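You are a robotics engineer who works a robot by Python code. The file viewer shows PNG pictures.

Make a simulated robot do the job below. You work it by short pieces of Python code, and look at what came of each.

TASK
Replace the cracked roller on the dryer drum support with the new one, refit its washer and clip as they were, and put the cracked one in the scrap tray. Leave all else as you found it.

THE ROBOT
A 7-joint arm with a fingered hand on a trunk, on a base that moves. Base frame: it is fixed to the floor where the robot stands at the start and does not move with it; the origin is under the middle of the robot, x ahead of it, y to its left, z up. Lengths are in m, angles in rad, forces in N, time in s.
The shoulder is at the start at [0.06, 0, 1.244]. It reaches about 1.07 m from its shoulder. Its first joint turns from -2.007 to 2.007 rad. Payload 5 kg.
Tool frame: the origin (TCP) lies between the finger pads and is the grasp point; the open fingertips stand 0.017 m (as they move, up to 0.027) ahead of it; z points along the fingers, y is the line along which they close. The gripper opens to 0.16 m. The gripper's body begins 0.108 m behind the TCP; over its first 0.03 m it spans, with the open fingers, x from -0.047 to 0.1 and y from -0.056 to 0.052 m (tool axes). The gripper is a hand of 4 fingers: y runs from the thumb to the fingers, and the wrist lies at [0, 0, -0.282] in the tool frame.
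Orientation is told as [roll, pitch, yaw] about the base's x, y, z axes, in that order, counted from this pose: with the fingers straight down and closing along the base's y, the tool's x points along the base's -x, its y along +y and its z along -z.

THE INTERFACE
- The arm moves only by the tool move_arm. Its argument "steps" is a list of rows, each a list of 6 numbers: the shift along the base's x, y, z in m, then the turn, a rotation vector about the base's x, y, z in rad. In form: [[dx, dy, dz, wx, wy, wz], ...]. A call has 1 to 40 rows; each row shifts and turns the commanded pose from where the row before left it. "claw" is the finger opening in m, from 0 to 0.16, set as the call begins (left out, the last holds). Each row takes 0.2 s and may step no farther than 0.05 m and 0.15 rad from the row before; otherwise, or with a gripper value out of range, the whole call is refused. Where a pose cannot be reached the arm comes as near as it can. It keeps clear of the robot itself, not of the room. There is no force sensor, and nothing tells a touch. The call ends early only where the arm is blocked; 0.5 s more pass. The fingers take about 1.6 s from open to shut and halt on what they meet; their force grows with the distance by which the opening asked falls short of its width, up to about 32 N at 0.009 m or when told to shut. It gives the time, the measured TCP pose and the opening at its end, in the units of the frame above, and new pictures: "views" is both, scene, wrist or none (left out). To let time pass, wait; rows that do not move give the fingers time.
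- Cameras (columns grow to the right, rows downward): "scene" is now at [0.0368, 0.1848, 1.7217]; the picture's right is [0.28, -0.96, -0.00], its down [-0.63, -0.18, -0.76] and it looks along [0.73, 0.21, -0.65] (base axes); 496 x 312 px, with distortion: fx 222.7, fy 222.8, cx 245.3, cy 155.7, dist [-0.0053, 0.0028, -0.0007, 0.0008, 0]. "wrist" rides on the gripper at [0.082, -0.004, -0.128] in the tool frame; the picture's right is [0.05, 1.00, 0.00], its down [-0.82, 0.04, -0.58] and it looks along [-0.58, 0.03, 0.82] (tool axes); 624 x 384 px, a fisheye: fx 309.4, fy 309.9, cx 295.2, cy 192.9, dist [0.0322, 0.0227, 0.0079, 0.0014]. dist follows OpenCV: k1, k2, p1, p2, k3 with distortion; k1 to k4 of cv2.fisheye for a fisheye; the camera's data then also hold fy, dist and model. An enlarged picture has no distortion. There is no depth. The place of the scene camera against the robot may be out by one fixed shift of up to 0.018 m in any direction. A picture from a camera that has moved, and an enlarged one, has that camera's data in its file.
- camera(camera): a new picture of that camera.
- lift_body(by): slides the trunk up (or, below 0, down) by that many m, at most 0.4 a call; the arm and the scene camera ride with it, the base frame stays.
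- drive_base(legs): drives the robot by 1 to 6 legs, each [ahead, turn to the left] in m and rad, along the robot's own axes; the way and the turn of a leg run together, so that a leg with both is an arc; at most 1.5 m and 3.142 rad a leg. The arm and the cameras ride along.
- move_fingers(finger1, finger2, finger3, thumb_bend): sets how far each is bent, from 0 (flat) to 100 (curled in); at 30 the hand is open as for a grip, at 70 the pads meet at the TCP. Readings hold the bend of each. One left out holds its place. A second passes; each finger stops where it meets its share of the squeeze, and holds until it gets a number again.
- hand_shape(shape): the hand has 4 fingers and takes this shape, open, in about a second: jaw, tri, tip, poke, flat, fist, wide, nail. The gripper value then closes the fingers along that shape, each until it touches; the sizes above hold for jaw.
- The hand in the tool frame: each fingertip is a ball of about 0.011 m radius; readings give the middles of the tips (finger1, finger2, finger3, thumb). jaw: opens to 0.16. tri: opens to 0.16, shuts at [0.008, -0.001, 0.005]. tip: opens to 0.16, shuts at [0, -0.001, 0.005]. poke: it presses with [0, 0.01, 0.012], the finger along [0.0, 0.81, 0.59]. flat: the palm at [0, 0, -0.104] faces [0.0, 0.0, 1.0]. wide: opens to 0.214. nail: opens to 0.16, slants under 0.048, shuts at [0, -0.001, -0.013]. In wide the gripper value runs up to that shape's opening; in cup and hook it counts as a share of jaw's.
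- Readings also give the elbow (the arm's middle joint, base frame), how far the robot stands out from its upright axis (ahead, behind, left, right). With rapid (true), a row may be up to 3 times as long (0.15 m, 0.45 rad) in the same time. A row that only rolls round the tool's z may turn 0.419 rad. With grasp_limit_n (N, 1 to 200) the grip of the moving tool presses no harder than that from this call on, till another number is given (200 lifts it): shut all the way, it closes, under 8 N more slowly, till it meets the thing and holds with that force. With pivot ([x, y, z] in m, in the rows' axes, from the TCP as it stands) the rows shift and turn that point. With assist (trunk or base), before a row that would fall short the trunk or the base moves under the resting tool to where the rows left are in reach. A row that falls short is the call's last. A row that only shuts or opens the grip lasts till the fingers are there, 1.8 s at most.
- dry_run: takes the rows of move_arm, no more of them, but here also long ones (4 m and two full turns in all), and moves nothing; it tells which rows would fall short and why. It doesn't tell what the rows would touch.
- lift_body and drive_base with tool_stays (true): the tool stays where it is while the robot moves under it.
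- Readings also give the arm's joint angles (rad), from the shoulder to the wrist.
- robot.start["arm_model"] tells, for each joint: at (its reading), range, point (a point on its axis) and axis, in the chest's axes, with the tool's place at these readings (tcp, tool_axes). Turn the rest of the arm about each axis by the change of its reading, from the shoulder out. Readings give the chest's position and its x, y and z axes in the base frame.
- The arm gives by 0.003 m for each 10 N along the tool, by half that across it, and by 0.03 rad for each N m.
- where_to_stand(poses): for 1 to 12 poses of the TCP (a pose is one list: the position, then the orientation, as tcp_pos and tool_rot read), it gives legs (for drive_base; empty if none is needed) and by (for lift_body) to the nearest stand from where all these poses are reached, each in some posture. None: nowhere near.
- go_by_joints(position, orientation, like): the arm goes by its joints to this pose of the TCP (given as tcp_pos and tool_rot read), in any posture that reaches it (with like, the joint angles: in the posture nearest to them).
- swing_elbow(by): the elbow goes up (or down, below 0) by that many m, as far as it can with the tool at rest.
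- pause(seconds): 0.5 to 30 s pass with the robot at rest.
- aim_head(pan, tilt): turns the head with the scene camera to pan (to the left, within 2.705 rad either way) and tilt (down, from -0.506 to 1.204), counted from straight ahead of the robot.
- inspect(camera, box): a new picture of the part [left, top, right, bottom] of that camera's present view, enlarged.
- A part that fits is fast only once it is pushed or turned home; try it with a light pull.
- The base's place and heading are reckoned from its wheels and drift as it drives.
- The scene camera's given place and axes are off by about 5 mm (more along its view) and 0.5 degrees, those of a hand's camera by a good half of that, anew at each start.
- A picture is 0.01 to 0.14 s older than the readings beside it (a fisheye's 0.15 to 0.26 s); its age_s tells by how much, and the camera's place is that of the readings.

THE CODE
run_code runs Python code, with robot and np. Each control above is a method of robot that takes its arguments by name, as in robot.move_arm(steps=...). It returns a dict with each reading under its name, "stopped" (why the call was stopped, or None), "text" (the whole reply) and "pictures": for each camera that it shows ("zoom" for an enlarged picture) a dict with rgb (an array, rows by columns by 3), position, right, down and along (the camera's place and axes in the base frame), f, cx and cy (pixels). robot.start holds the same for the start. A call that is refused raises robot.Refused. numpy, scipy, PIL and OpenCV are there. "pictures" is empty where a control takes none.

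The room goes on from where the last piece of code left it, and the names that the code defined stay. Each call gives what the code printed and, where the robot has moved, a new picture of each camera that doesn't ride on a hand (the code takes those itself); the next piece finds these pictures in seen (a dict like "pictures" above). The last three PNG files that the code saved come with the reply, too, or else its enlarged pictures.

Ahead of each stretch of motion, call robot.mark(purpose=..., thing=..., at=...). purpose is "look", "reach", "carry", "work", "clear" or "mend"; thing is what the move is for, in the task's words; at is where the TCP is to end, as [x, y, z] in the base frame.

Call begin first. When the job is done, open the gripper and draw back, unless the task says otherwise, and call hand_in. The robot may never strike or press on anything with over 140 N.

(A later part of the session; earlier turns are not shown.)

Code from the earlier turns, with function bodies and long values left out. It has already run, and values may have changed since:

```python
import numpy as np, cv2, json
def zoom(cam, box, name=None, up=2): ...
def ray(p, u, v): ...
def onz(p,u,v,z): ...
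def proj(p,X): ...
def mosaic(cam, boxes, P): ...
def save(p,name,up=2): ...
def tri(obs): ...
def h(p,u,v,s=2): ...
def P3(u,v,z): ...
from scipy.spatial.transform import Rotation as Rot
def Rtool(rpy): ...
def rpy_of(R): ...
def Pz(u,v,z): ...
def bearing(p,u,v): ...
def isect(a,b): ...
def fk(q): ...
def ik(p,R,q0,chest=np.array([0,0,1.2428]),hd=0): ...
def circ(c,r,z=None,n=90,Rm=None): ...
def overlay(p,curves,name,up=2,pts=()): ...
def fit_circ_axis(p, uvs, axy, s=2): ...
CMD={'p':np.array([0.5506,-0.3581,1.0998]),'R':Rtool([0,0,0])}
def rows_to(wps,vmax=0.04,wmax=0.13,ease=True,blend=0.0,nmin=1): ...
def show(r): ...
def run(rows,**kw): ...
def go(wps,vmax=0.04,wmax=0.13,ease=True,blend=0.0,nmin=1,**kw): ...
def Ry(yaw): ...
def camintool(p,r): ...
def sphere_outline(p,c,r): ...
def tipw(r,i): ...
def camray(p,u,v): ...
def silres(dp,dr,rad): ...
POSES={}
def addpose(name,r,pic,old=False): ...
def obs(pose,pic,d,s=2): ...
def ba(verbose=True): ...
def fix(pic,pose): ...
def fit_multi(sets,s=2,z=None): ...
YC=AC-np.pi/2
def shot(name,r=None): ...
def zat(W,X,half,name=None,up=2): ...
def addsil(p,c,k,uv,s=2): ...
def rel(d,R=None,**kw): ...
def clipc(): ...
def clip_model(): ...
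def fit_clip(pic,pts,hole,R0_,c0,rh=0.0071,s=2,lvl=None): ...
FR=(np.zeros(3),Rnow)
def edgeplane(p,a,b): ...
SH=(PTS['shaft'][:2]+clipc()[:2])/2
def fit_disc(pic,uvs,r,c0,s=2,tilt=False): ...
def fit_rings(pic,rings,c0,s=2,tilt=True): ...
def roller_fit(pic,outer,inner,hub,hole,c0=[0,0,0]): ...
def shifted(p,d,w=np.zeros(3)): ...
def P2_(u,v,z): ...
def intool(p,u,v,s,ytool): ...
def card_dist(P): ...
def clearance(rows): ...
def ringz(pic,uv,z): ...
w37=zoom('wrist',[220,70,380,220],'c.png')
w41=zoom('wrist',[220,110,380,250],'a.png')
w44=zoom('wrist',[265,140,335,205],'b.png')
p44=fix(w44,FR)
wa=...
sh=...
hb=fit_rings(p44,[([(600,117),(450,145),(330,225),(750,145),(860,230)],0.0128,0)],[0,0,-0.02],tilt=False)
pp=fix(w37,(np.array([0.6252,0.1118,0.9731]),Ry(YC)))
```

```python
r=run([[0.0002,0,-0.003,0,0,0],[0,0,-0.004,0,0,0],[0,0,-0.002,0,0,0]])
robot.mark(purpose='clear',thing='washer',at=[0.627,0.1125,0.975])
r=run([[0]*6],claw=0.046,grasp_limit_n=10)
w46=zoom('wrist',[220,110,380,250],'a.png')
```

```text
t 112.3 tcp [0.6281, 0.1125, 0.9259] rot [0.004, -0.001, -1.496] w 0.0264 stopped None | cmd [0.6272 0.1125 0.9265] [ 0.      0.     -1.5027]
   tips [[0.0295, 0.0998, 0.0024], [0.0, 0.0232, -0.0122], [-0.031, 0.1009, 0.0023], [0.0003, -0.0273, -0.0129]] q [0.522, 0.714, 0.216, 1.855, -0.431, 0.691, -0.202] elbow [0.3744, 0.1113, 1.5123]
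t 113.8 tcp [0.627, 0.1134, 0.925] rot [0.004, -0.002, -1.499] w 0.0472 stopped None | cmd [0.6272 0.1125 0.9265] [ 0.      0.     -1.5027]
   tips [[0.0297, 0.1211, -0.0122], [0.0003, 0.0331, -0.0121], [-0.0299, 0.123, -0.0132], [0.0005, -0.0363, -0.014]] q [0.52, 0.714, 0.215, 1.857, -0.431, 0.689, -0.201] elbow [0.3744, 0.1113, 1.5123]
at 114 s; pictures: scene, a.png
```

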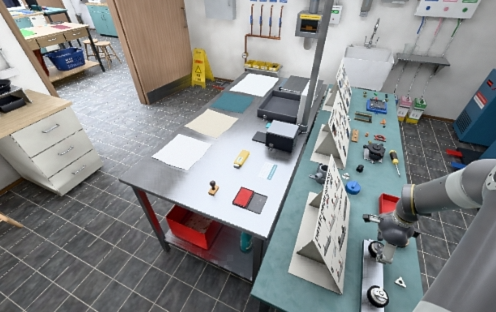

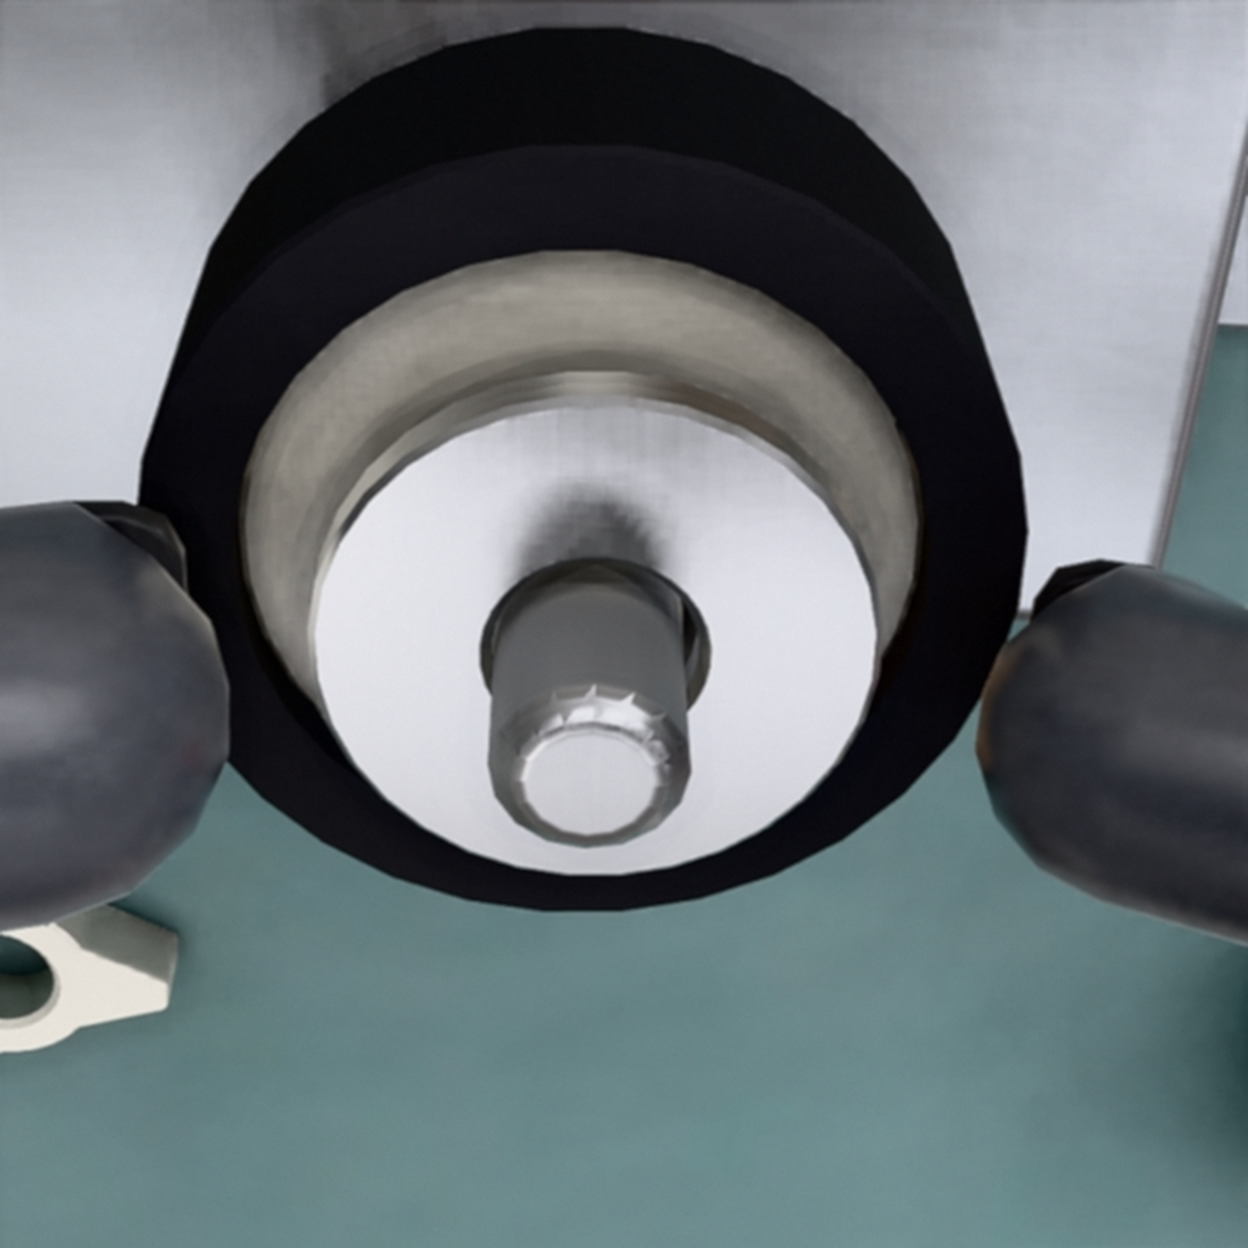

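```python
pf=fix(w41,(np.array([0.578,0.0135,0.881]),Ry(YC)))
B1=onz(*h(pf,457,185),0.859); B2=onz(*h(pf,406,210),0.859); N=onz(*h(pf,568,283),0.859); A=onz(*h(fix(w46,(np.array([0.6272,0.1128,0.9255]),Ry(YC))),170,993),0.859)
B=(B1+B2)/2; ang=np.degrees(np.arctan2(*(A-B)[[1,0]]))+30; print(B,A,ang)
a=np.radians(ang); CC=B-0.0188*np.array([np.cos(a+2.0944),np.sin(a+2.0944),0]); print(CC)
GC2=np.r_[CC[:2],0.869]+0.0045*np.array([np.cos(a),np.sin(a),0])
r=go([([0.627,0.1125,0.972],None)],vmax=0.02)
robot.mark(purpose='reach',thing='clip',at=GC2.tolist())
show(robot.hand_shape(shape='tip'))
rows=rows_to([([GC2[0],GC2[1],0.98],None),(GC2+[0,0,0.016],Ry(a-np.pi/2))],vmax=0.025,blend=0.04)
r=run(rows+[[0]*6],claw=0.046)
W28=shot('P28'); w47=zoom('wrist',[225,95,365,230],'a.png')
```

```text
[0.5636 0.0318 0.859 ] [0.59   0.0164 0.859 ] -0.34678876749945076
[0.5729 0.0155 0.859 ]
t 115.0 tcp [0.6274, 0.1098, 0.9725] rot [0.004, -0.002, -1.499] w 0.0473 stopped None | cmd [0.627  0.1125 0.972 ] [ 0.      0.     -1.5027]
   tips [[0.0298, 0.1253, -0.0152], [0.0003, 0.0331, -0.0121], [-0.0304, 0.125, -0.015], [0.0005, -0.0363, -0.014]] q [0.541, 0.625, 0.236, 1.862, -0.426, 0.785, -0.258] elbow [0.3508, 0.1147, 1.5346]
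t 115.9 tcp [0.6273, 0.1098, 0.9722] rot [0.002, -0.002, -1.499] w 0.1572 stopped None | cmd [0.627  0.1125 0.972 ] [ 0.      0.     -1.5027]
   tips [[0.0298, 0.1253, -0.0152], [0.0003, 0.0881, 0.0067], [-0.0304, 0.125, -0.015], [0.0, -0.0895, 0.0047]] q [0.541, 0.625, 0.236, 1.862, -0.426, 0.787, -0.258] elbow [0.3508, 0.1147, 1.5346]
t 118.4 tcp [0.5763, 0.0146, 0.8829] rot [0.001, -0.005, -1.57] w 0.0501 stopped None | cmd [0.5774 0.0154 0.885 ] [ 0.      0.     -1.5768]
   tips [[0.0304, 0.123, -0.0144], [0.0, 0.0299, 0.0047], [-0.0304, 0.125, -0.015], [0.0003, -0.0396, 0.004]] q [0.696, 0.759, 0.169, 1.927, -0.405, 0.55, -0.283] elbow [0.3643, 0.0598, 1.498]
P28 reading [0.5763 0.0146 0.8829] [ 0.001 -0.005 -1.57 ] from cam [0.5766 0.0148 0.8826] [ 0.0013 -0.0024 -1.5719]
at 118 s; pictures: scene, a.png
```

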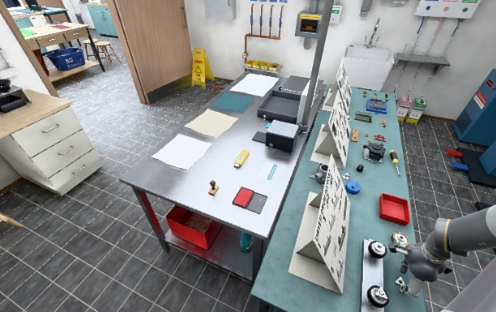

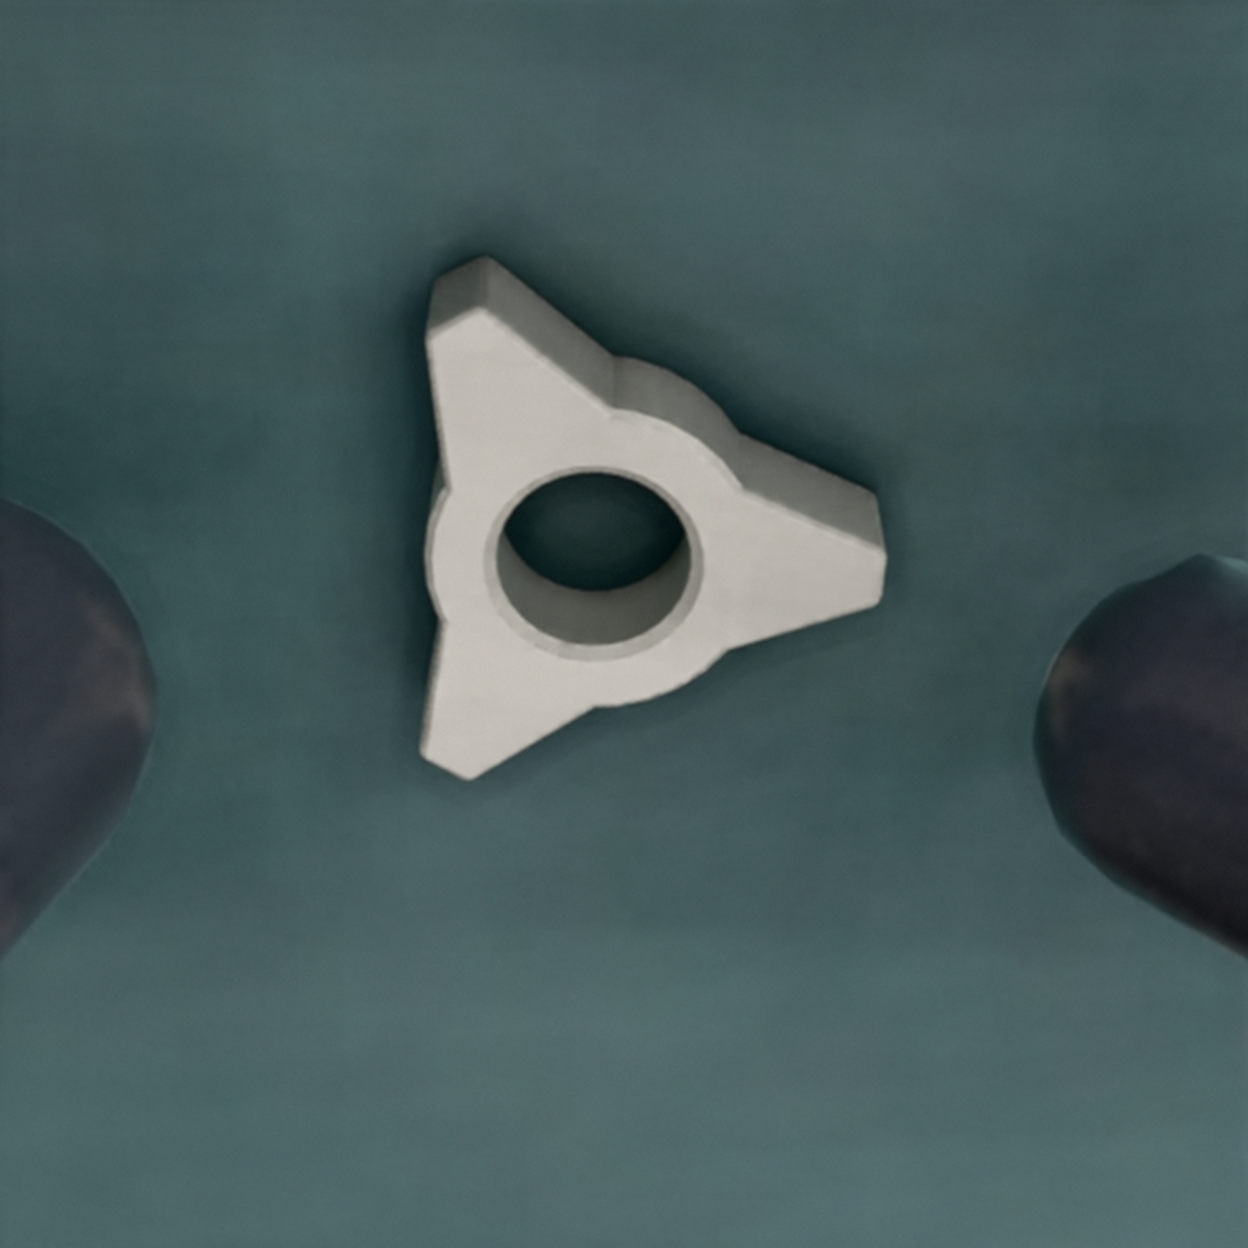

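```python
PP=(POSES['P28']['p'],POSES['P28']['R'])
pts47={'tipA1':(880,602),'tipA2':(886,556),'tipB1':(481,308),'tipB2':(427,341),'tipC1':(420,754),'tipC2':(468,780)}
c,R,e=fit_clip(fix(w47,PP),pts47,[(484,562),(594,466),(705,565),(594,661)],np.eye(3),np.array([0.573,0.0155,0.859]),lvl=0.05)
ang=Rot.from_matrix(R).as_euler('xyz'); print(c,np.degrees(ang),e)
a=ang[2]; GC2=np.r_[c[:2],0.8678]+0.0047*np.array([np.cos(a),np.sin(a),0]); print(GC2)
rows=rows_to([(GC2+[0,0,0.002],Ry(a-np.pi/2))],vmax=0.008)+[[0,0,-0.002,0,0,0],[0]*6]
r=run(rows,claw=0.040)
W29=shot('P29'); w48=zoom('wrist',[225,95,365,230],'a.png')
```

```text
[0.5727 0.0146 0.8579] [ 0.1124 -0.0025 -0.5596] 0.42365985172919396
[0.5774 0.0146 0.8678]
t 119.8 tcp [0.5759, 0.015, 0.8686] rot [0.001, -0.004, -1.577] w 0.041 stopped None | cmd [0.5774 0.0146 0.8678] [ 0.      0.     -1.5806]
   tips [[0.0303, 0.1241, -0.0141], [-0.0008, 0.0314, 0.006], [-0.0296, 0.1245, -0.0141], [0.0002, -0.0329, 0.0044]] q [0.684, 0.792, 0.159, 1.916, -0.4, 0.52, -0.262] elbow [0.3748, 0.0559, 1.4873]
P29 reading [0.5759 0.015  0.8686] [ 0.001 -0.004 -1.577] from cam [0.5762 0.0147 0.8671] [ 0.0007 -0.0025 -1.5796]
at 120 s; pictures: scene, a.png
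```

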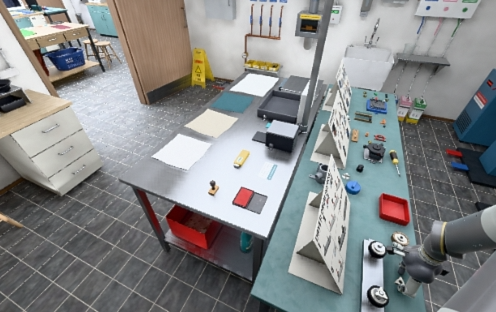

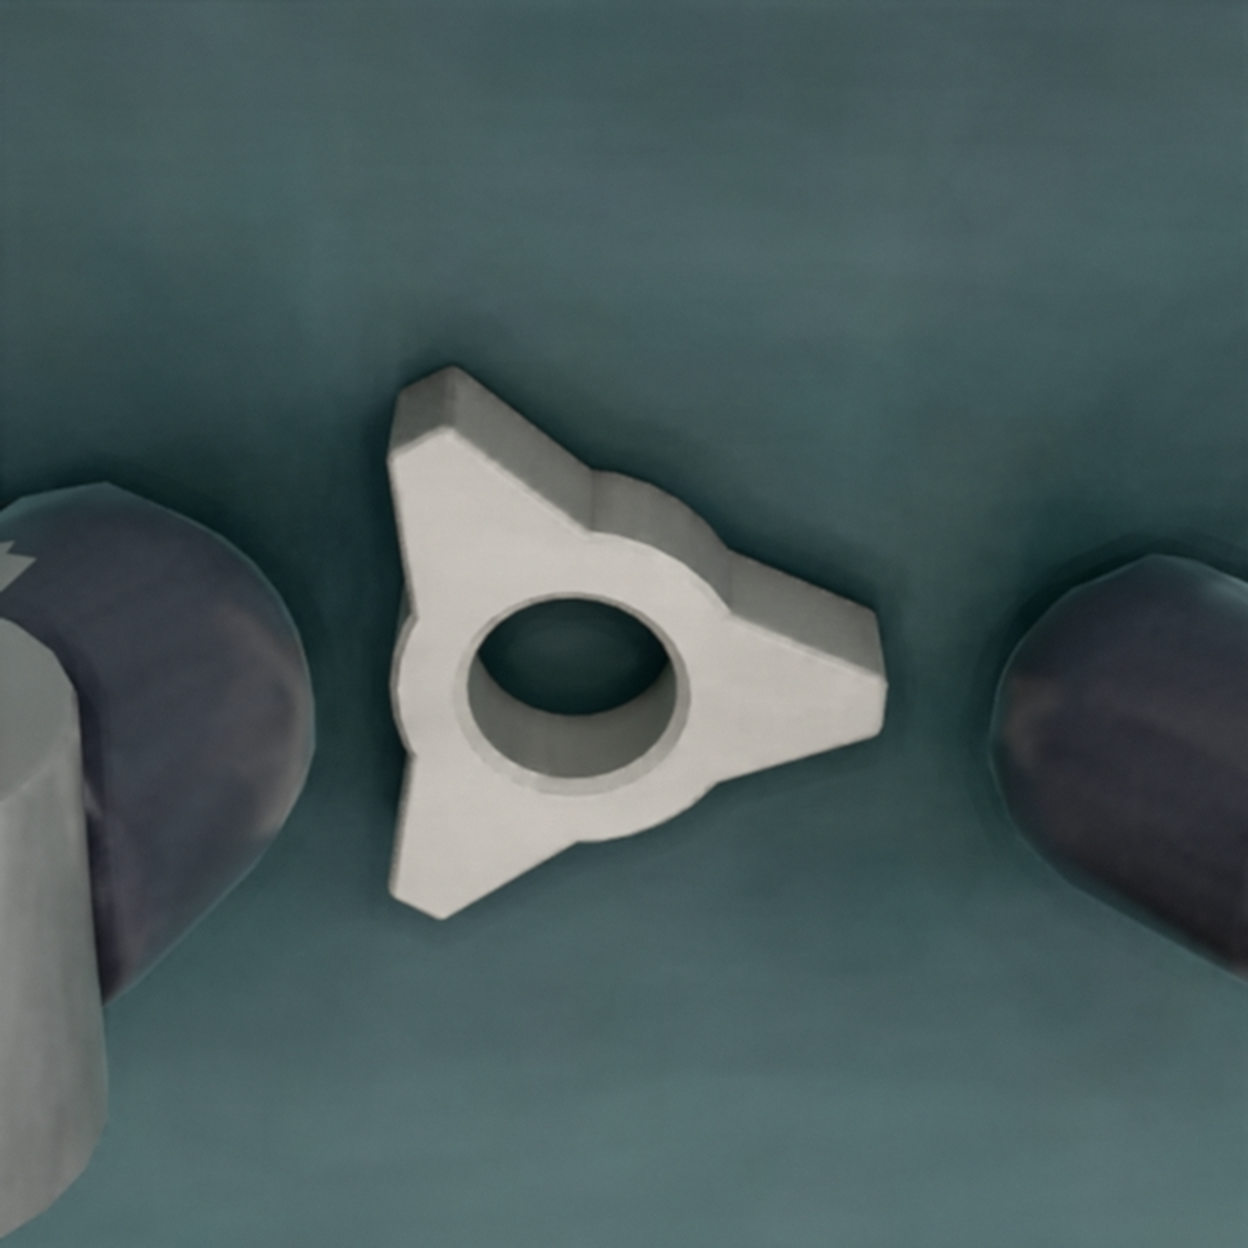

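```python
r=run([[0]*6],claw=0.0,grasp_limit_n=12)
w49=zoom('wrist',[225,95,365,230],'b.png')
robot.mark(purpose='carry',thing='clip, onto the shaft',at=[SH[0]+0.0045,SH[1],0.948])
r=run([[0,0,z,0,0,0] for z in (0.003,0.006,0.008,0.008)])
w50=zoom('wrist',[225,95,365,230],'a.png')
```

```text
t 120.5 tcp [0.5764, 0.0149, 0.868] rot [-0.001, -0.004, -1.579] w 0.0305 stopped None | cmd [0.5774 0.0146 0.8678] [ 0.      0.     -1.5806]
   tips [[0.0303, 0.1241, -0.0141], [-0.0003, 0.0243, 0.0059], [-0.0296, 0.1245, -0.0141], [0.0001, -0.0277, 0.0036]] q [0.686, 0.792, 0.159, 1.916, -0.401, 0.522, -0.262] elbow [0.3748, 0.0559, 1.4873]
t 121.9 tcp [0.5765, 0.0137, 0.8933] rot [0.001, -0.004, -1.579] w 0.0111 stopped None | cmd [0.5774 0.0146 0.8928] [ 0.      0.     -1.5806]
   tips [[0.0303, 0.1241, -0.0141], [-0.0002, 0.0124, 0.006], [-0.0296, 0.1245, -0.0141], [0.0004, -0.0193, 0.0038]] q [0.698, 0.74, 0.173, 1.929, -0.4, 0.571, -0.29] elbow [0.3607, 0.0601, 1.505]
at 122 s; pictures: scene, b.png, a.png
```

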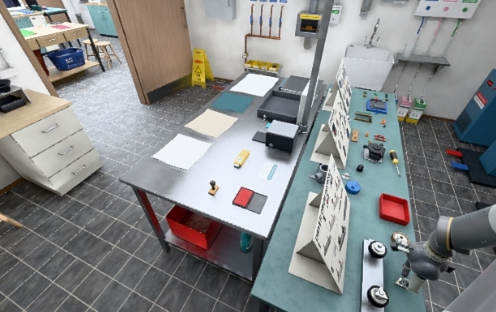

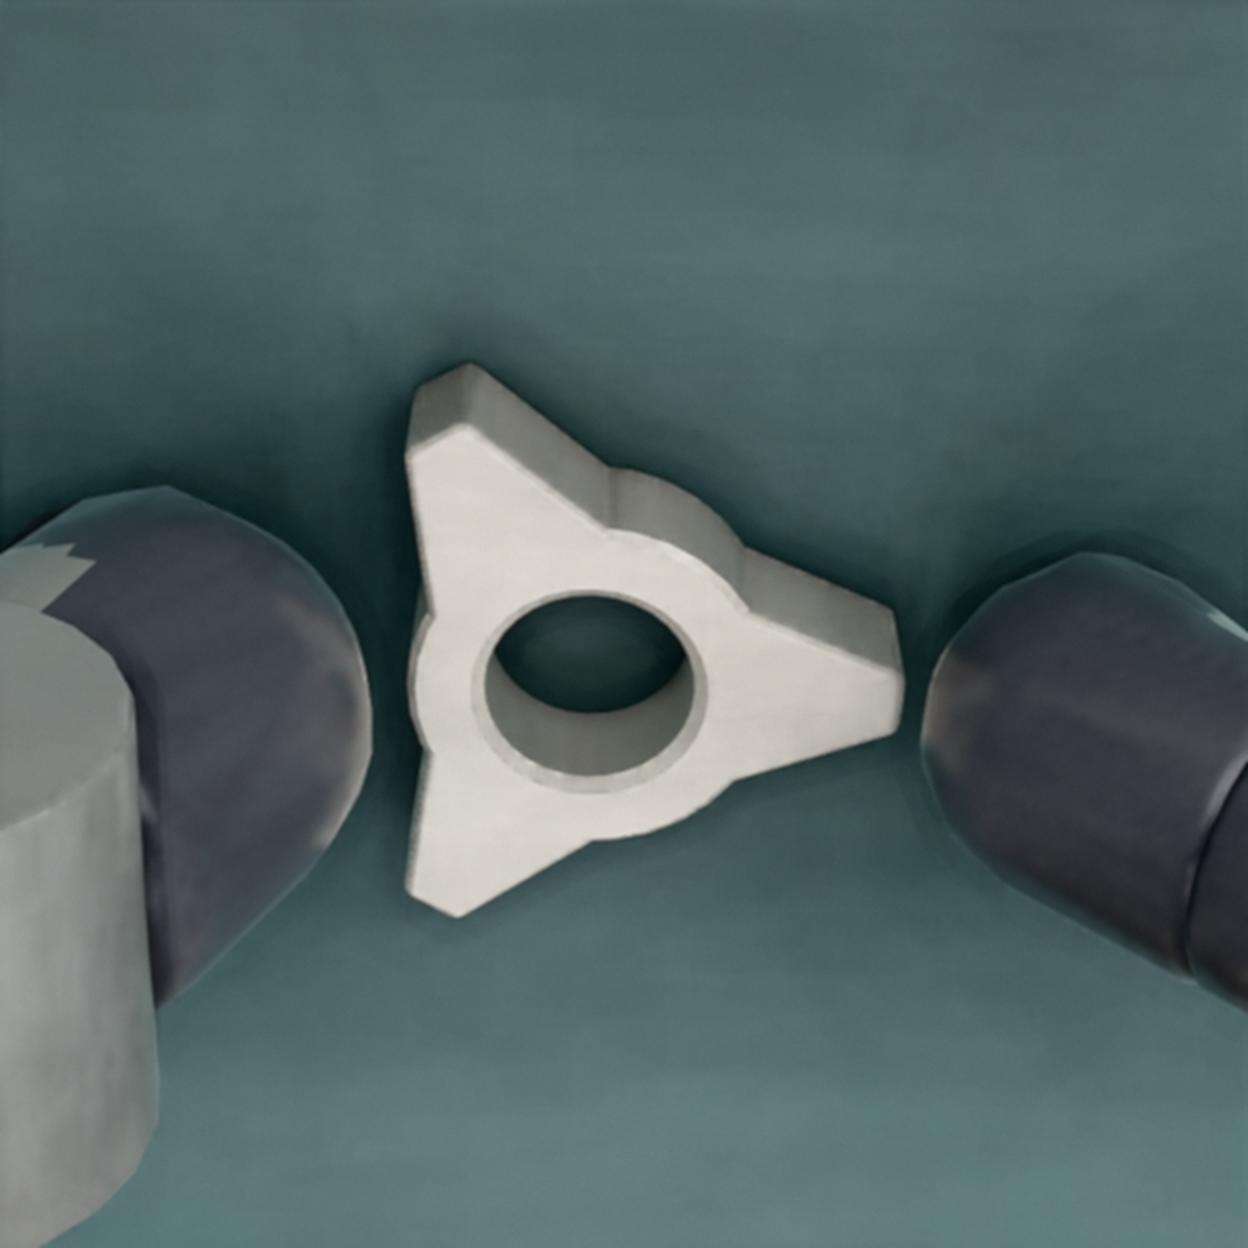

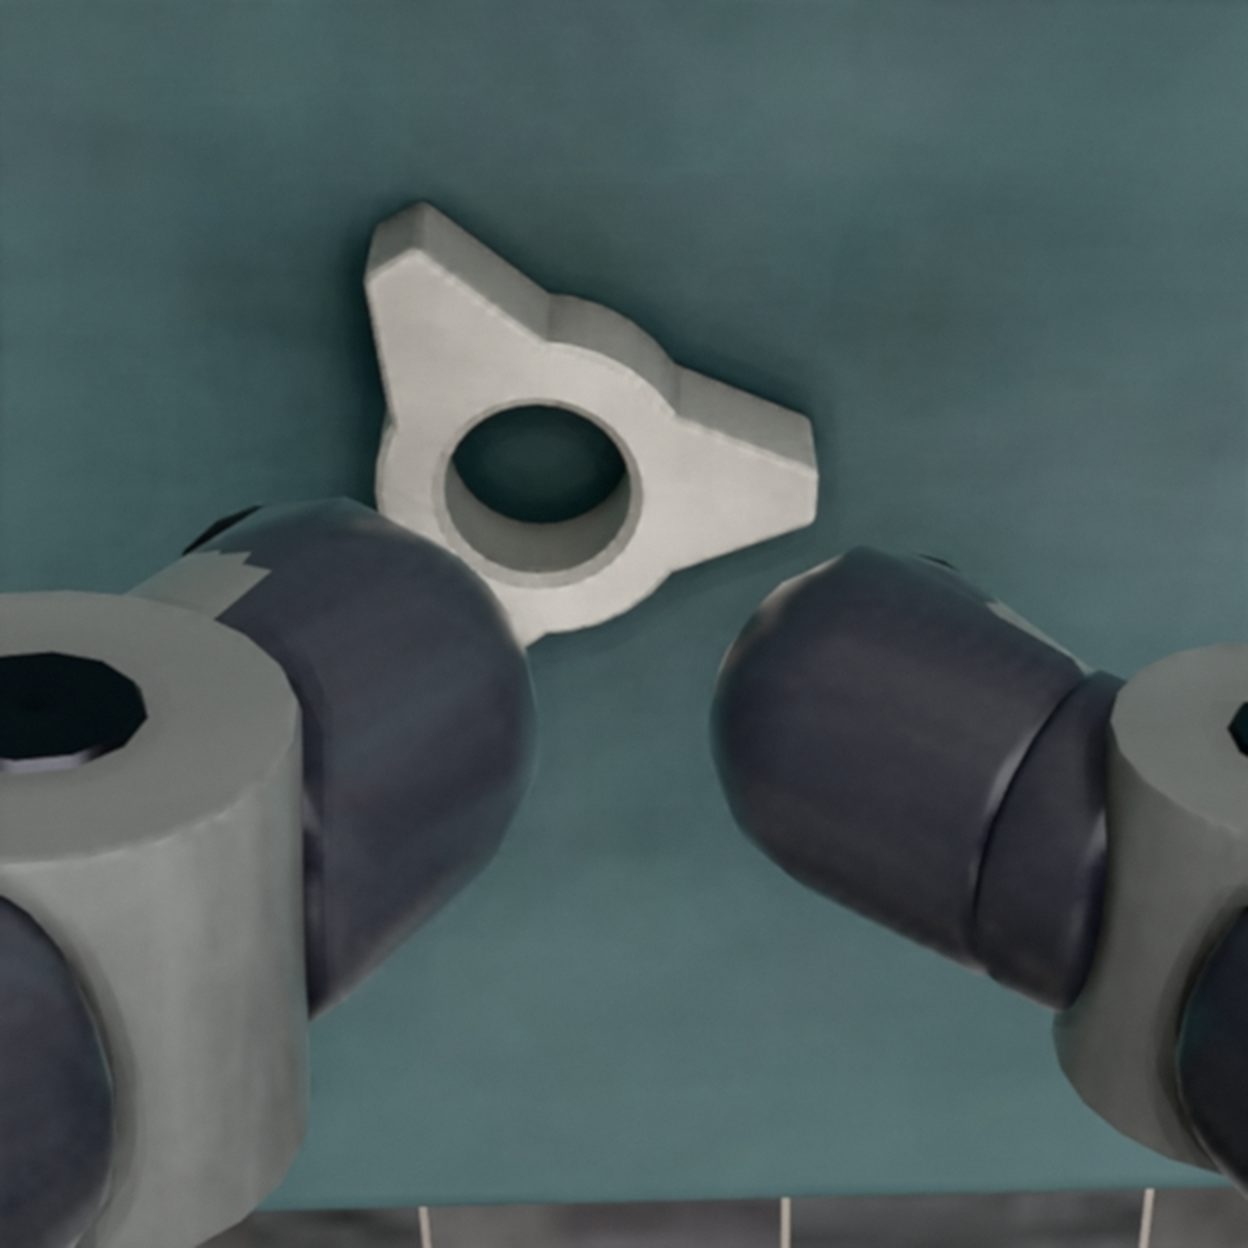

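```python
robot.mark(purpose='mend',thing='clip (missed, lifted before the pinch had closed)',at=[0.574,0.0146,0.8675])
PP=(np.array([0.5768,0.0141,0.8931]),Ry(-1.5795))
c,R,e=fit_clip(fix(w50,PP),{'tipA1':(814,519),'tipA2':(818,475),'tipB1':(415,249),'tipB2':(365,283)},[(433,492),(540,399),(644,494),(540,587)],np.eye(3),np.array([0.57,0.0155,0.859]),lvl=0.05)
ang=Rot.from_matrix(R).as_euler('xyz'); print(c,np.degrees(ang),e)
hc=onz(*h(fix(w50,PP),539,492),0.858); print(hc)
a=ang[2]; GC2=np.r_[hc[:2],0.8675]+0.0052*np.array([np.cos(a),np.sin(a),0]); print(GC2)
rows=[[0]*6]+rows_to([(GC2+[0,0,0.002],Ry(a-np.pi/2))],vmax=0.008)+[[0,0,-0.002,0,0,0],[0]*6]
r=run(rows,claw=0.041)
w51=zoom('wrist',[225,95,365,230],'a.png')
```

```text
[0.5691 0.0145 0.859 ] [0.0218 0.0091 1.9096] 0.2839662240531737
[0.5691 0.0143 0.858 ]
[0.5743 0.0145 0.8675]
t 124.4 tcp [0.574, 0.0151, 0.869] rot [0.0, -0.003, -1.538] w 0.0401 stopped None | cmd [0.5743 0.0145 0.8675] [ 0.      0.     -1.5375]
   tips [[0.0303, 0.1241, -0.0141], [-0.0001, 0.0299, 0.0062], [-0.0299, 0.1247, -0.0147], [-0.0002, -0.034, 0.0047]] q [0.693, 0.791, 0.164, 1.922, -0.41, 0.524, -0.297] elbow [0.3767, 0.0549, 1.4892]
at 124 s; pictures: scene, a.png
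```

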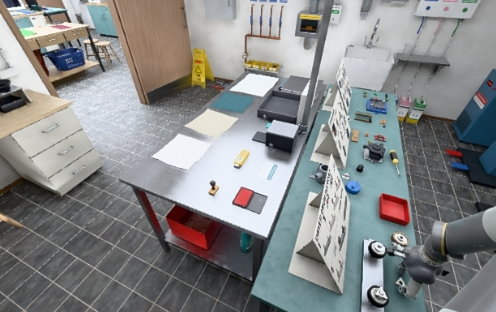

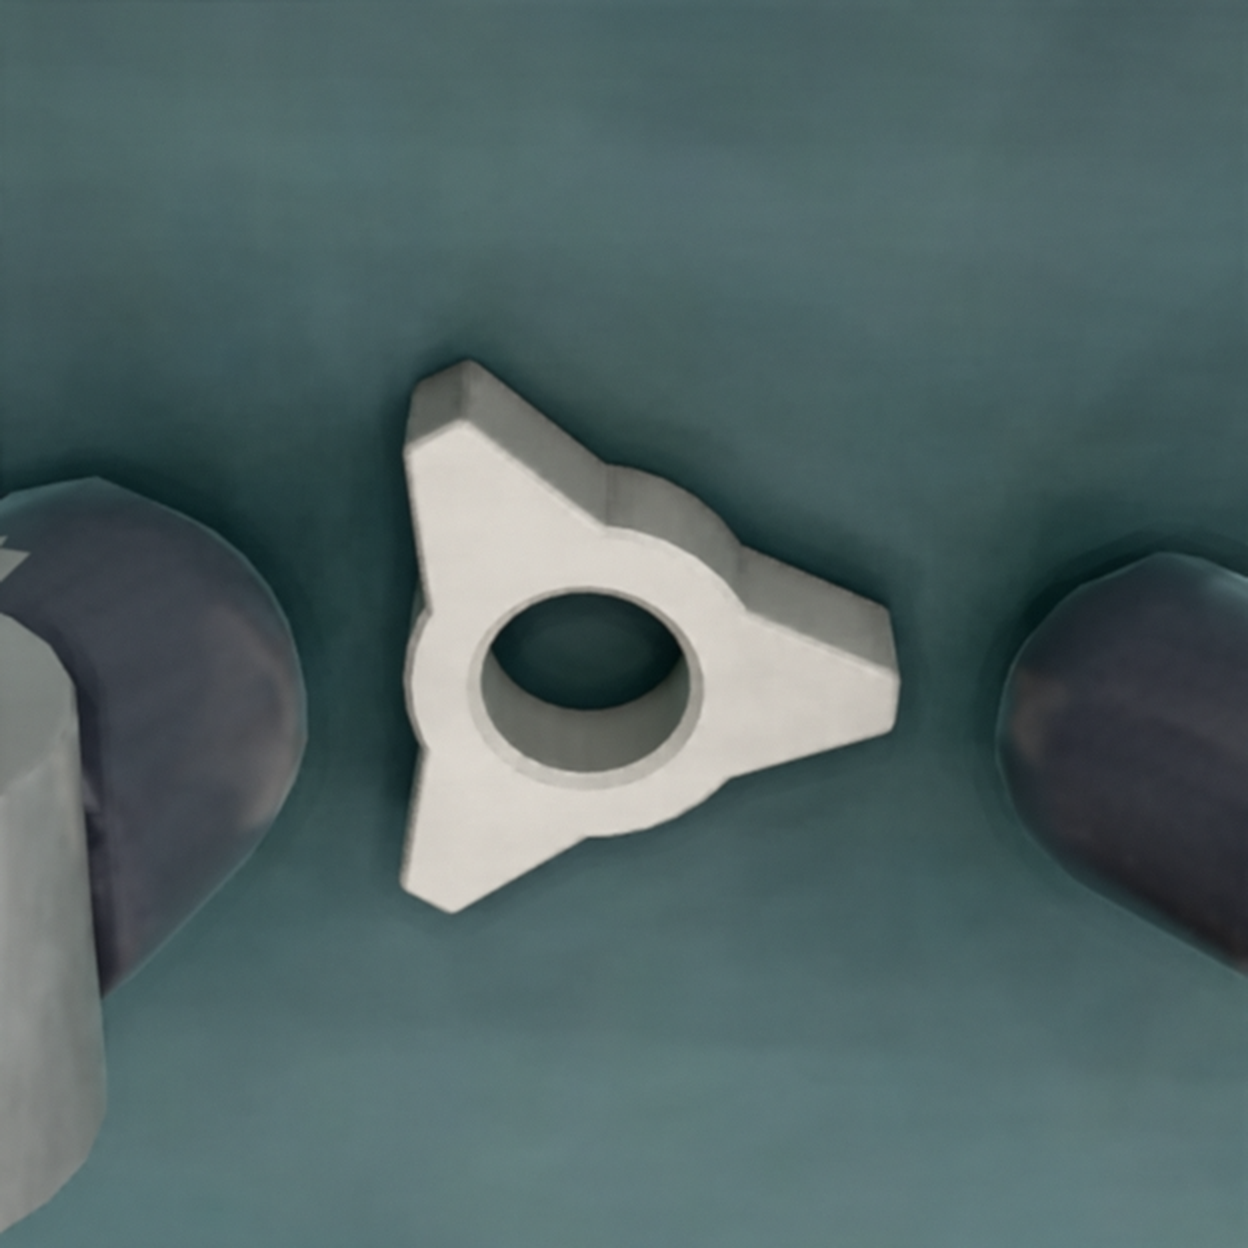

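```python
robot.mark(purpose='reach',thing='clip',at=CMD['p'].tolist())
r=run([[0,0,-0.0006,0,0,0]]+[[0]*6]*5,claw=0.0,grasp_limit_n=12)
w52=zoom('wrist',[225,95,365,230],'a.png')
```

```text
t 126.1 tcp [0.5739, 0.0156, 0.869] rot [-0.005, -0.004, -1.539] w 0.025 stopped None | cmd [0.5743 0.0145 0.8669] [ 0.      0.     -1.5375]
   tips [[0.0303, 0.1144, -0.0071], [-0.0004, 0.0207, 0.0061], [-0.03, 0.1147, -0.0066], [0.0001, -0.026, 0.0043]] q [0.689, 0.792, 0.162, 1.916, -0.414, 0.532, -0.298] elbow [0.3751, 0.0543, 1.4866]
at 126 s; pictures: scene, a.png
```

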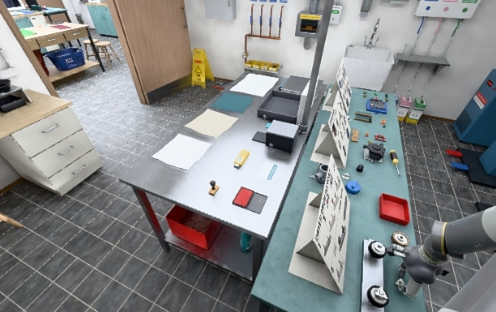

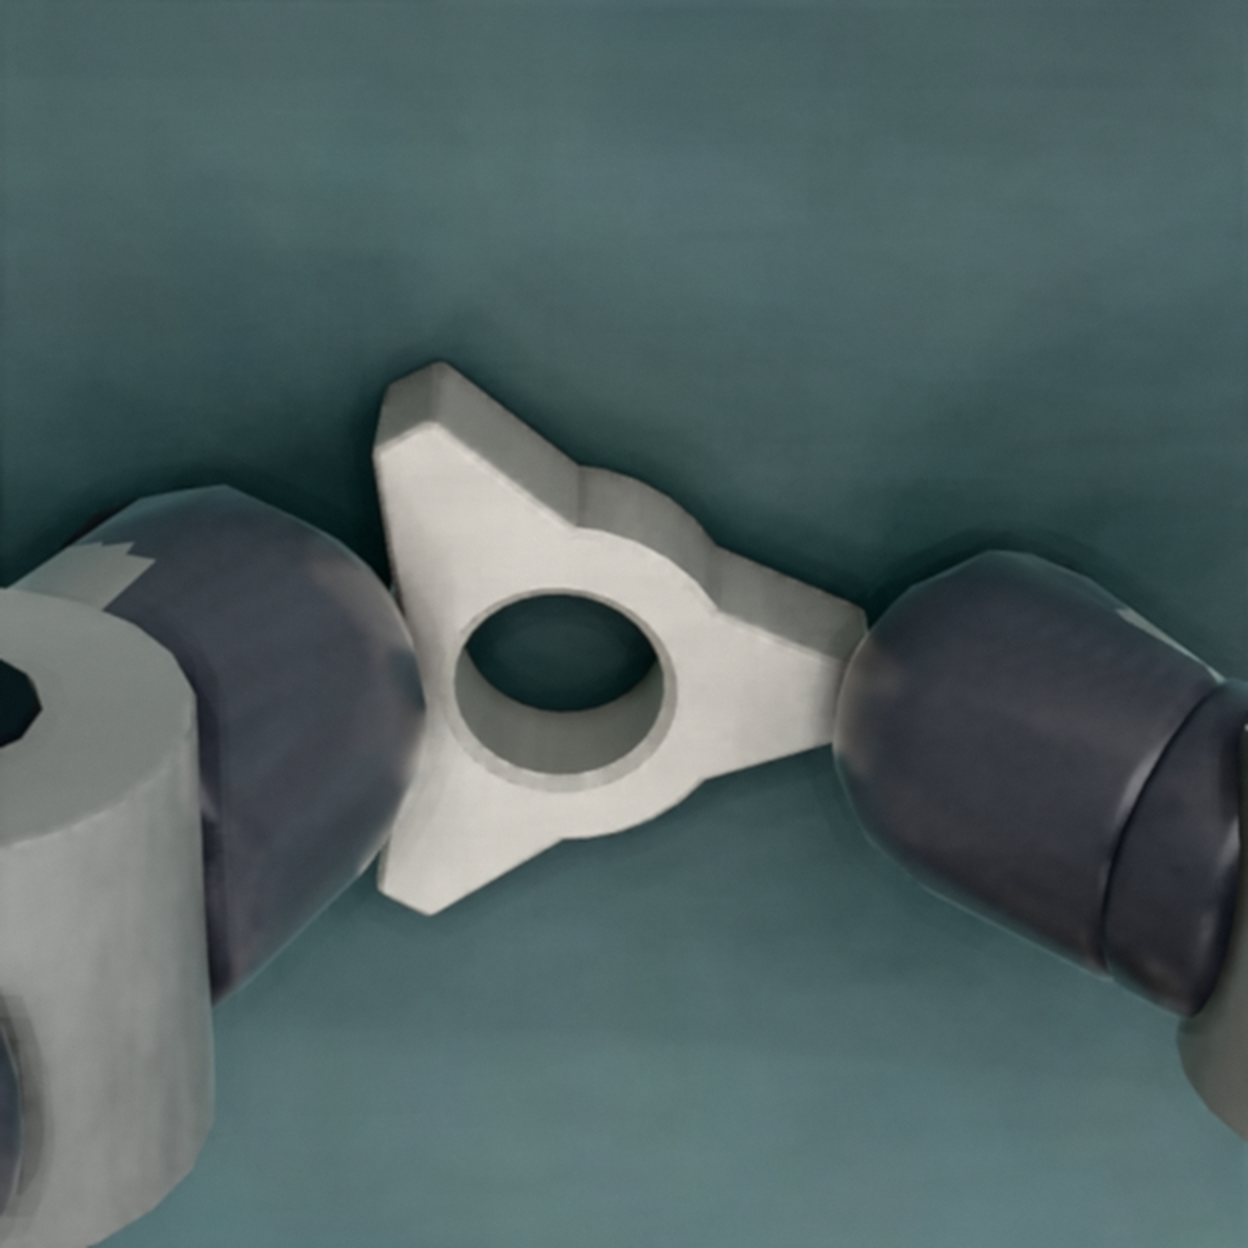

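```python
robot.mark(purpose='carry',thing='clip, onto the shaft',at=[SH[0]+0.0045,SH[1],0.949])
r=run([[0,0,z,0,0,0] for z in (0.003,0.005,0.008,0.009)])
w53=zoom('wrist',[225,95,365,230],'a.png')
```

```text
t 127.4 tcp [0.5732, 0.0144, 0.8925] rot [-0.001, -0.005, -1.538] w 0.0102 stopped None | cmd [0.5743 0.0145 0.8919] [ 0.      0.     -1.5375]
   tips [[0.0298, 0.1231, -0.0135], [-0.0004, 0.0134, 0.0058], [-0.0306, 0.1235, -0.0129], [-0.0006, -0.0179, 0.0034]] q [0.705, 0.737, 0.178, 1.937, -0.407, 0.564, -0.321] elbow [0.359, 0.0582, 1.5032]
at 127 s; pictures: scene, a.png
```

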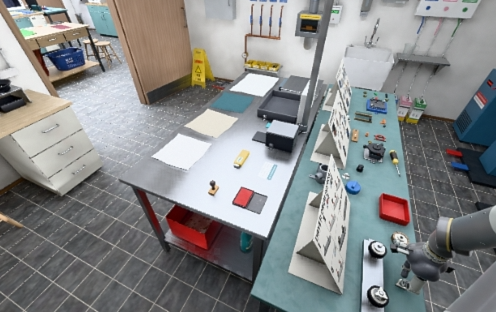

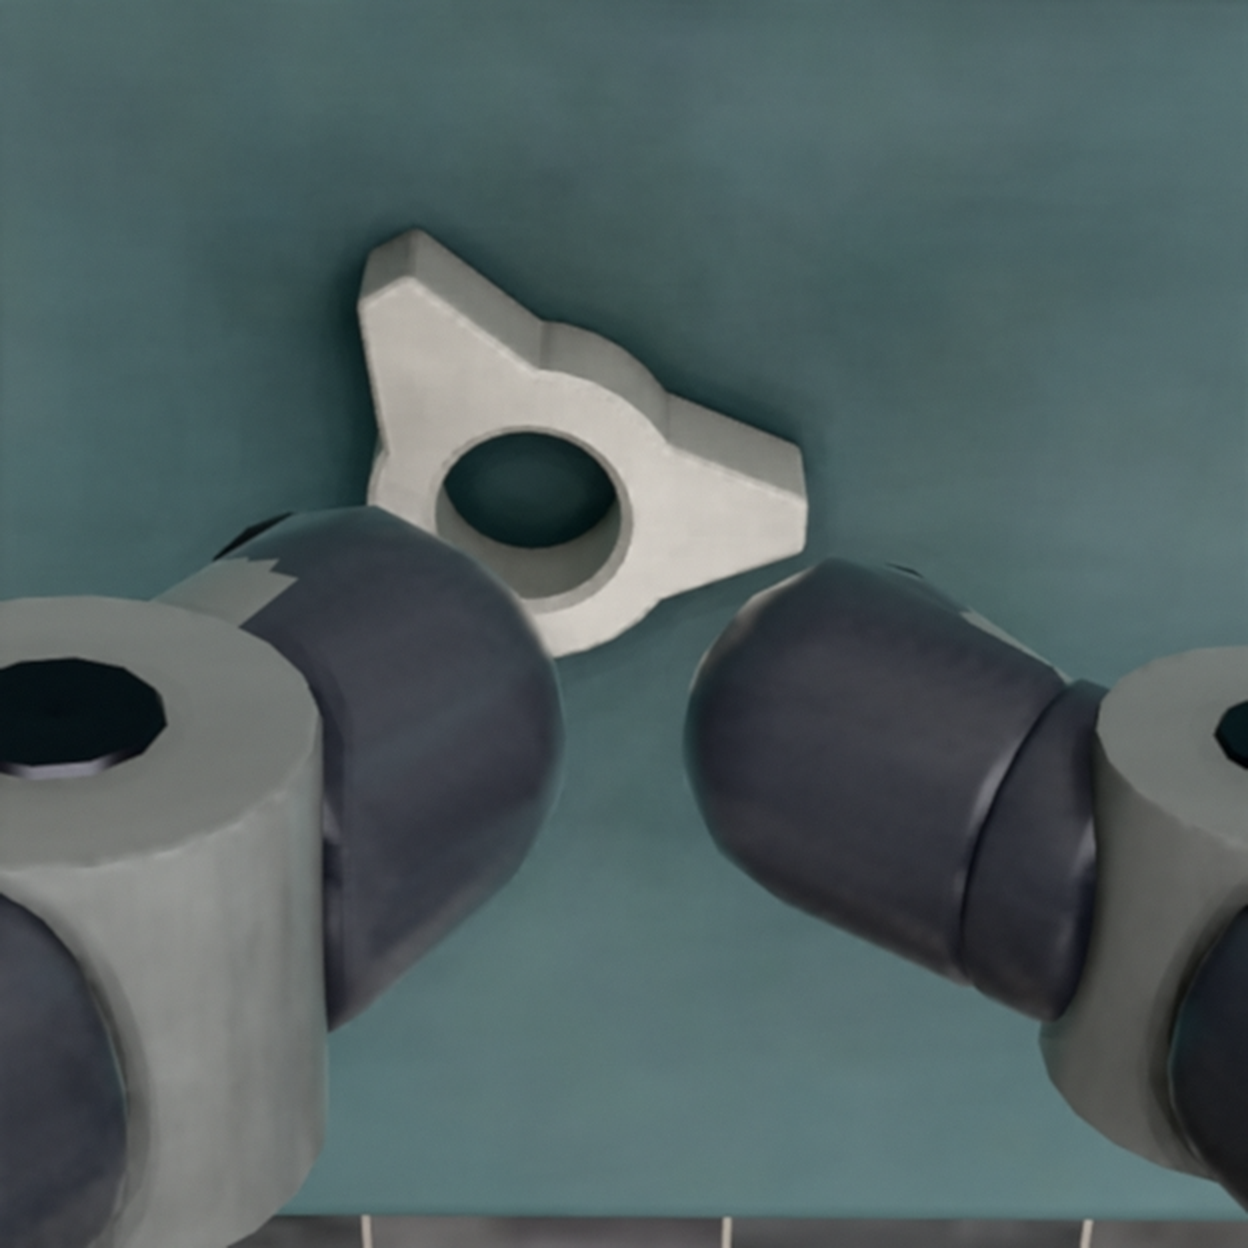

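```python
PP=(np.array([0.5737,0.0145,0.8922]),Ry(-1.538))
c,R,e=fit_clip(fix(w53,PP),{'tipA1':(802,551),'tipA2':(807,506),'tipB1':(409,276),'tipB2':(359,309)},[(530,425),(634,520),(535,613),(440,475)],np.eye(3),np.array([0.57,0.0155,0.859]),lvl=0.05)
ang=Rot.from_matrix(R).as_euler('xyz'); print(c,np.degrees(ang),e)
hc=onz(*h(fix(w53,PP),530,519),0.8585); print(hc)
a=ang[2]; GC3=np.r_[hc[:2],0.8530]+0.0050*np.array([np.cos(a),np.sin(a),0]); print(GC3)
robot.mark(purpose='mend',thing='clip (slipped from the fingertip pinch): take it with the nails',at=GC3.tolist())
show(robot.hand_shape(shape='nail'))
rows=[[0]*6]*6+rows_to([(GC3+[0,0,0.012],Ry(a-np.pi/2))],vmax=0.008)+[[0]*6]
r=run(rows,claw=0.040)
w54=zoom('wrist',[225,95,365,230],'a.png')
```

```text
[0.5655 0.0127 0.8584] [ 0.006  -0.0061  3.3126] 0.26159605183788925
[0.5655 0.013  0.8585]
[0.5705 0.0133 0.853 ]
t 128.4 tcp [0.573, 0.014, 0.8923] rot [0.0, -0.003, -1.54] w 0.16 stopped None | cmd [0.5743 0.0145 0.8919] [ 0.      0.     -1.5375]
   tips [[0.0301, 0.1258, -0.0148], [0.0002, 0.0874, 0.0084], [-0.0307, 0.1248, -0.0151], [-0.0004, -0.0853, 0.0081]] q [0.705, 0.738, 0.178, 1.936, -0.408, 0.565, -0.321] elbow [0.3619, 0.0571, 1.5017]
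t 133.7 tcp [0.5706, 0.0126, 0.8648] rot [0.007, 0.002, -1.509] w 0.0394 stopped None | cmd [0.5705 0.0133 0.865 ] [ 0.     0.    -1.513]
   tips [[0.0294, 0.1217, -0.013], [0.0003, 0.0298, -0.0119], [-0.0307, 0.1248, -0.0151], [0.0, -0.0326, -0.0129]] q [0.709, 0.796, 0.171, 1.932, -0.41, 0.501, -0.323] elbow [0.3704, 0.0523, 1.4849]
at 134 s; pictures: scene, a.png
```

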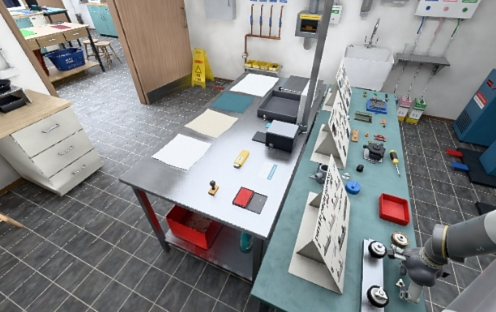

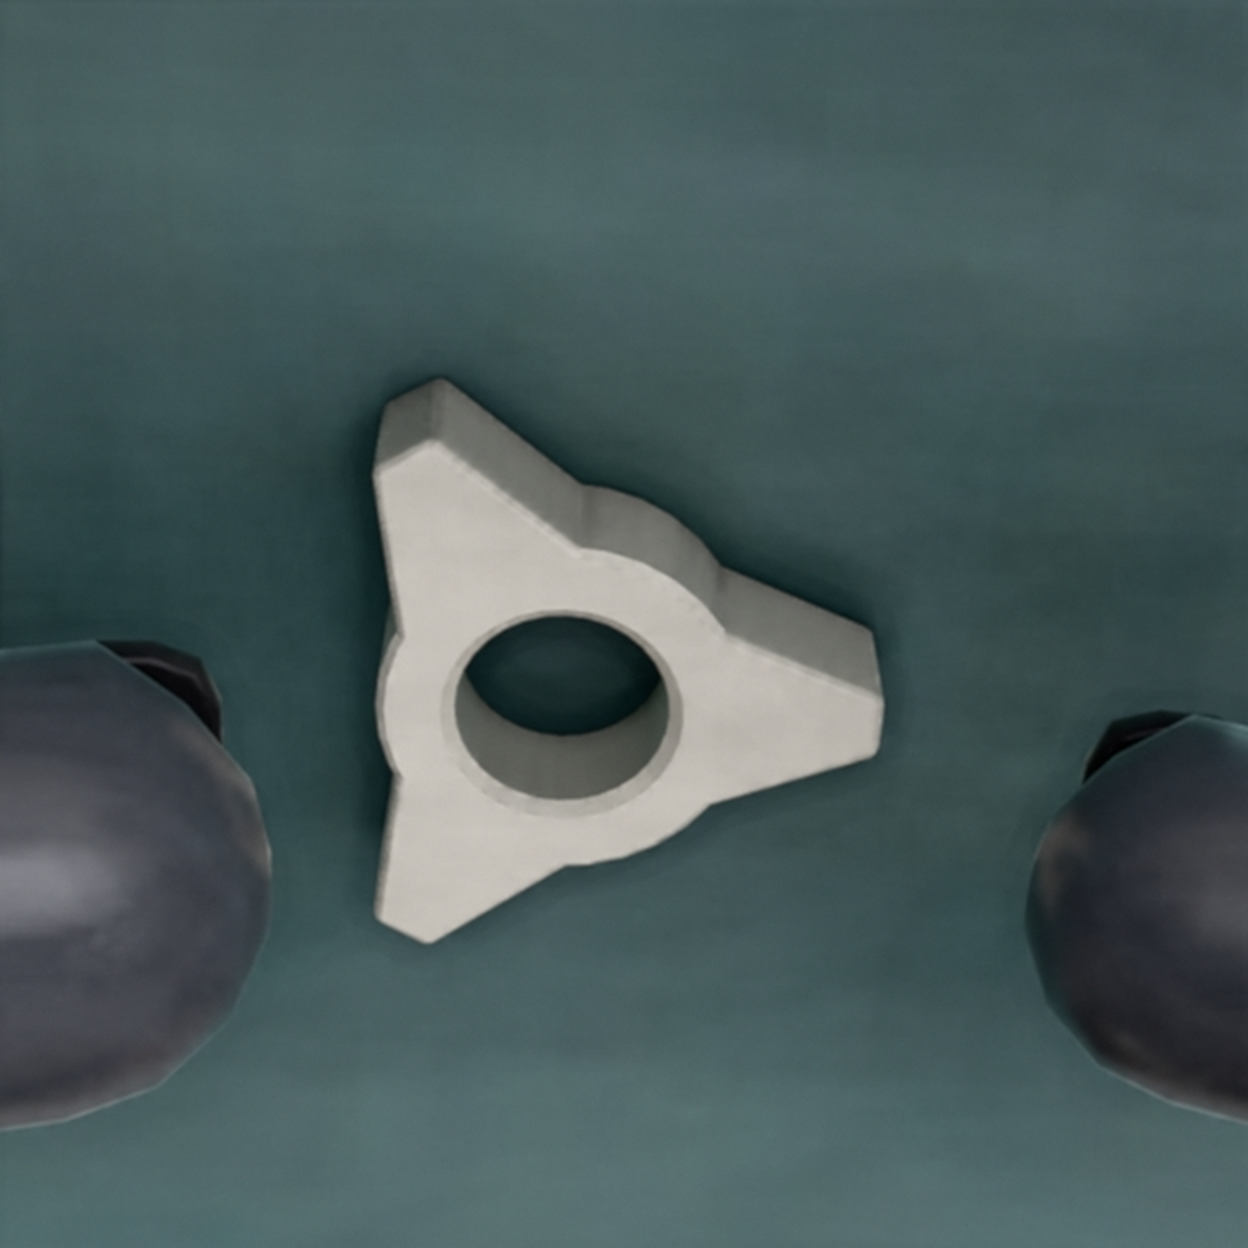

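```python
r=run([[-0.0003,0,-0.005,0,0,0],[0,0,-0.005,0,0,0],[0,0,-0.002,0,0,0],[0,0,-0.0012,0,0,0],[0]*6])
w55=zoom('wrist',[225,115,365,250],'b.png')
r=run([[0]*6]*4,claw=0.012,grasp_limit_n=6)
w56=zoom('wrist',[225,115,365,250],'a.png')
```

```text
t 134.7 tcp [0.5699, 0.0141, 0.8513] rot [0.005, 0.003, -1.513] w 0.0394 stopped None | cmd [0.5702 0.0133 0.8518] [ 0.     0.    -1.513]
   tips [[0.0294, 0.1217, -0.013], [0.0003, 0.0298, -0.0119], [-0.0307, 0.1248, -0.0151], [0.0, -0.0326, -0.0129]] q [0.7, 0.822, 0.161, 1.925, -0.408, 0.476, -0.309] elbow [0.3767, 0.0484, 1.4756]
t 136.4 tcp [0.5718, 0.0135, 0.8535] rot [0.018, -0.001, -1.513] w 0.0213 stopped None | cmd [0.5702 0.0133 0.8518] [ 0.     0.    -1.513]
   tips [[0.0298, 0.1124, -0.0038], [-0.0004, 0.0198, -0.012], [-0.03, 0.1115, -0.0031], [-0.0001, -0.0258, -0.0138]] q [0.7, 0.817, 0.161, 1.934, -0.405, 0.457, -0.302] elbow [0.3787, 0.0496, 1.4801]
at 136 s; pictures: scene, b.png, a.png
```

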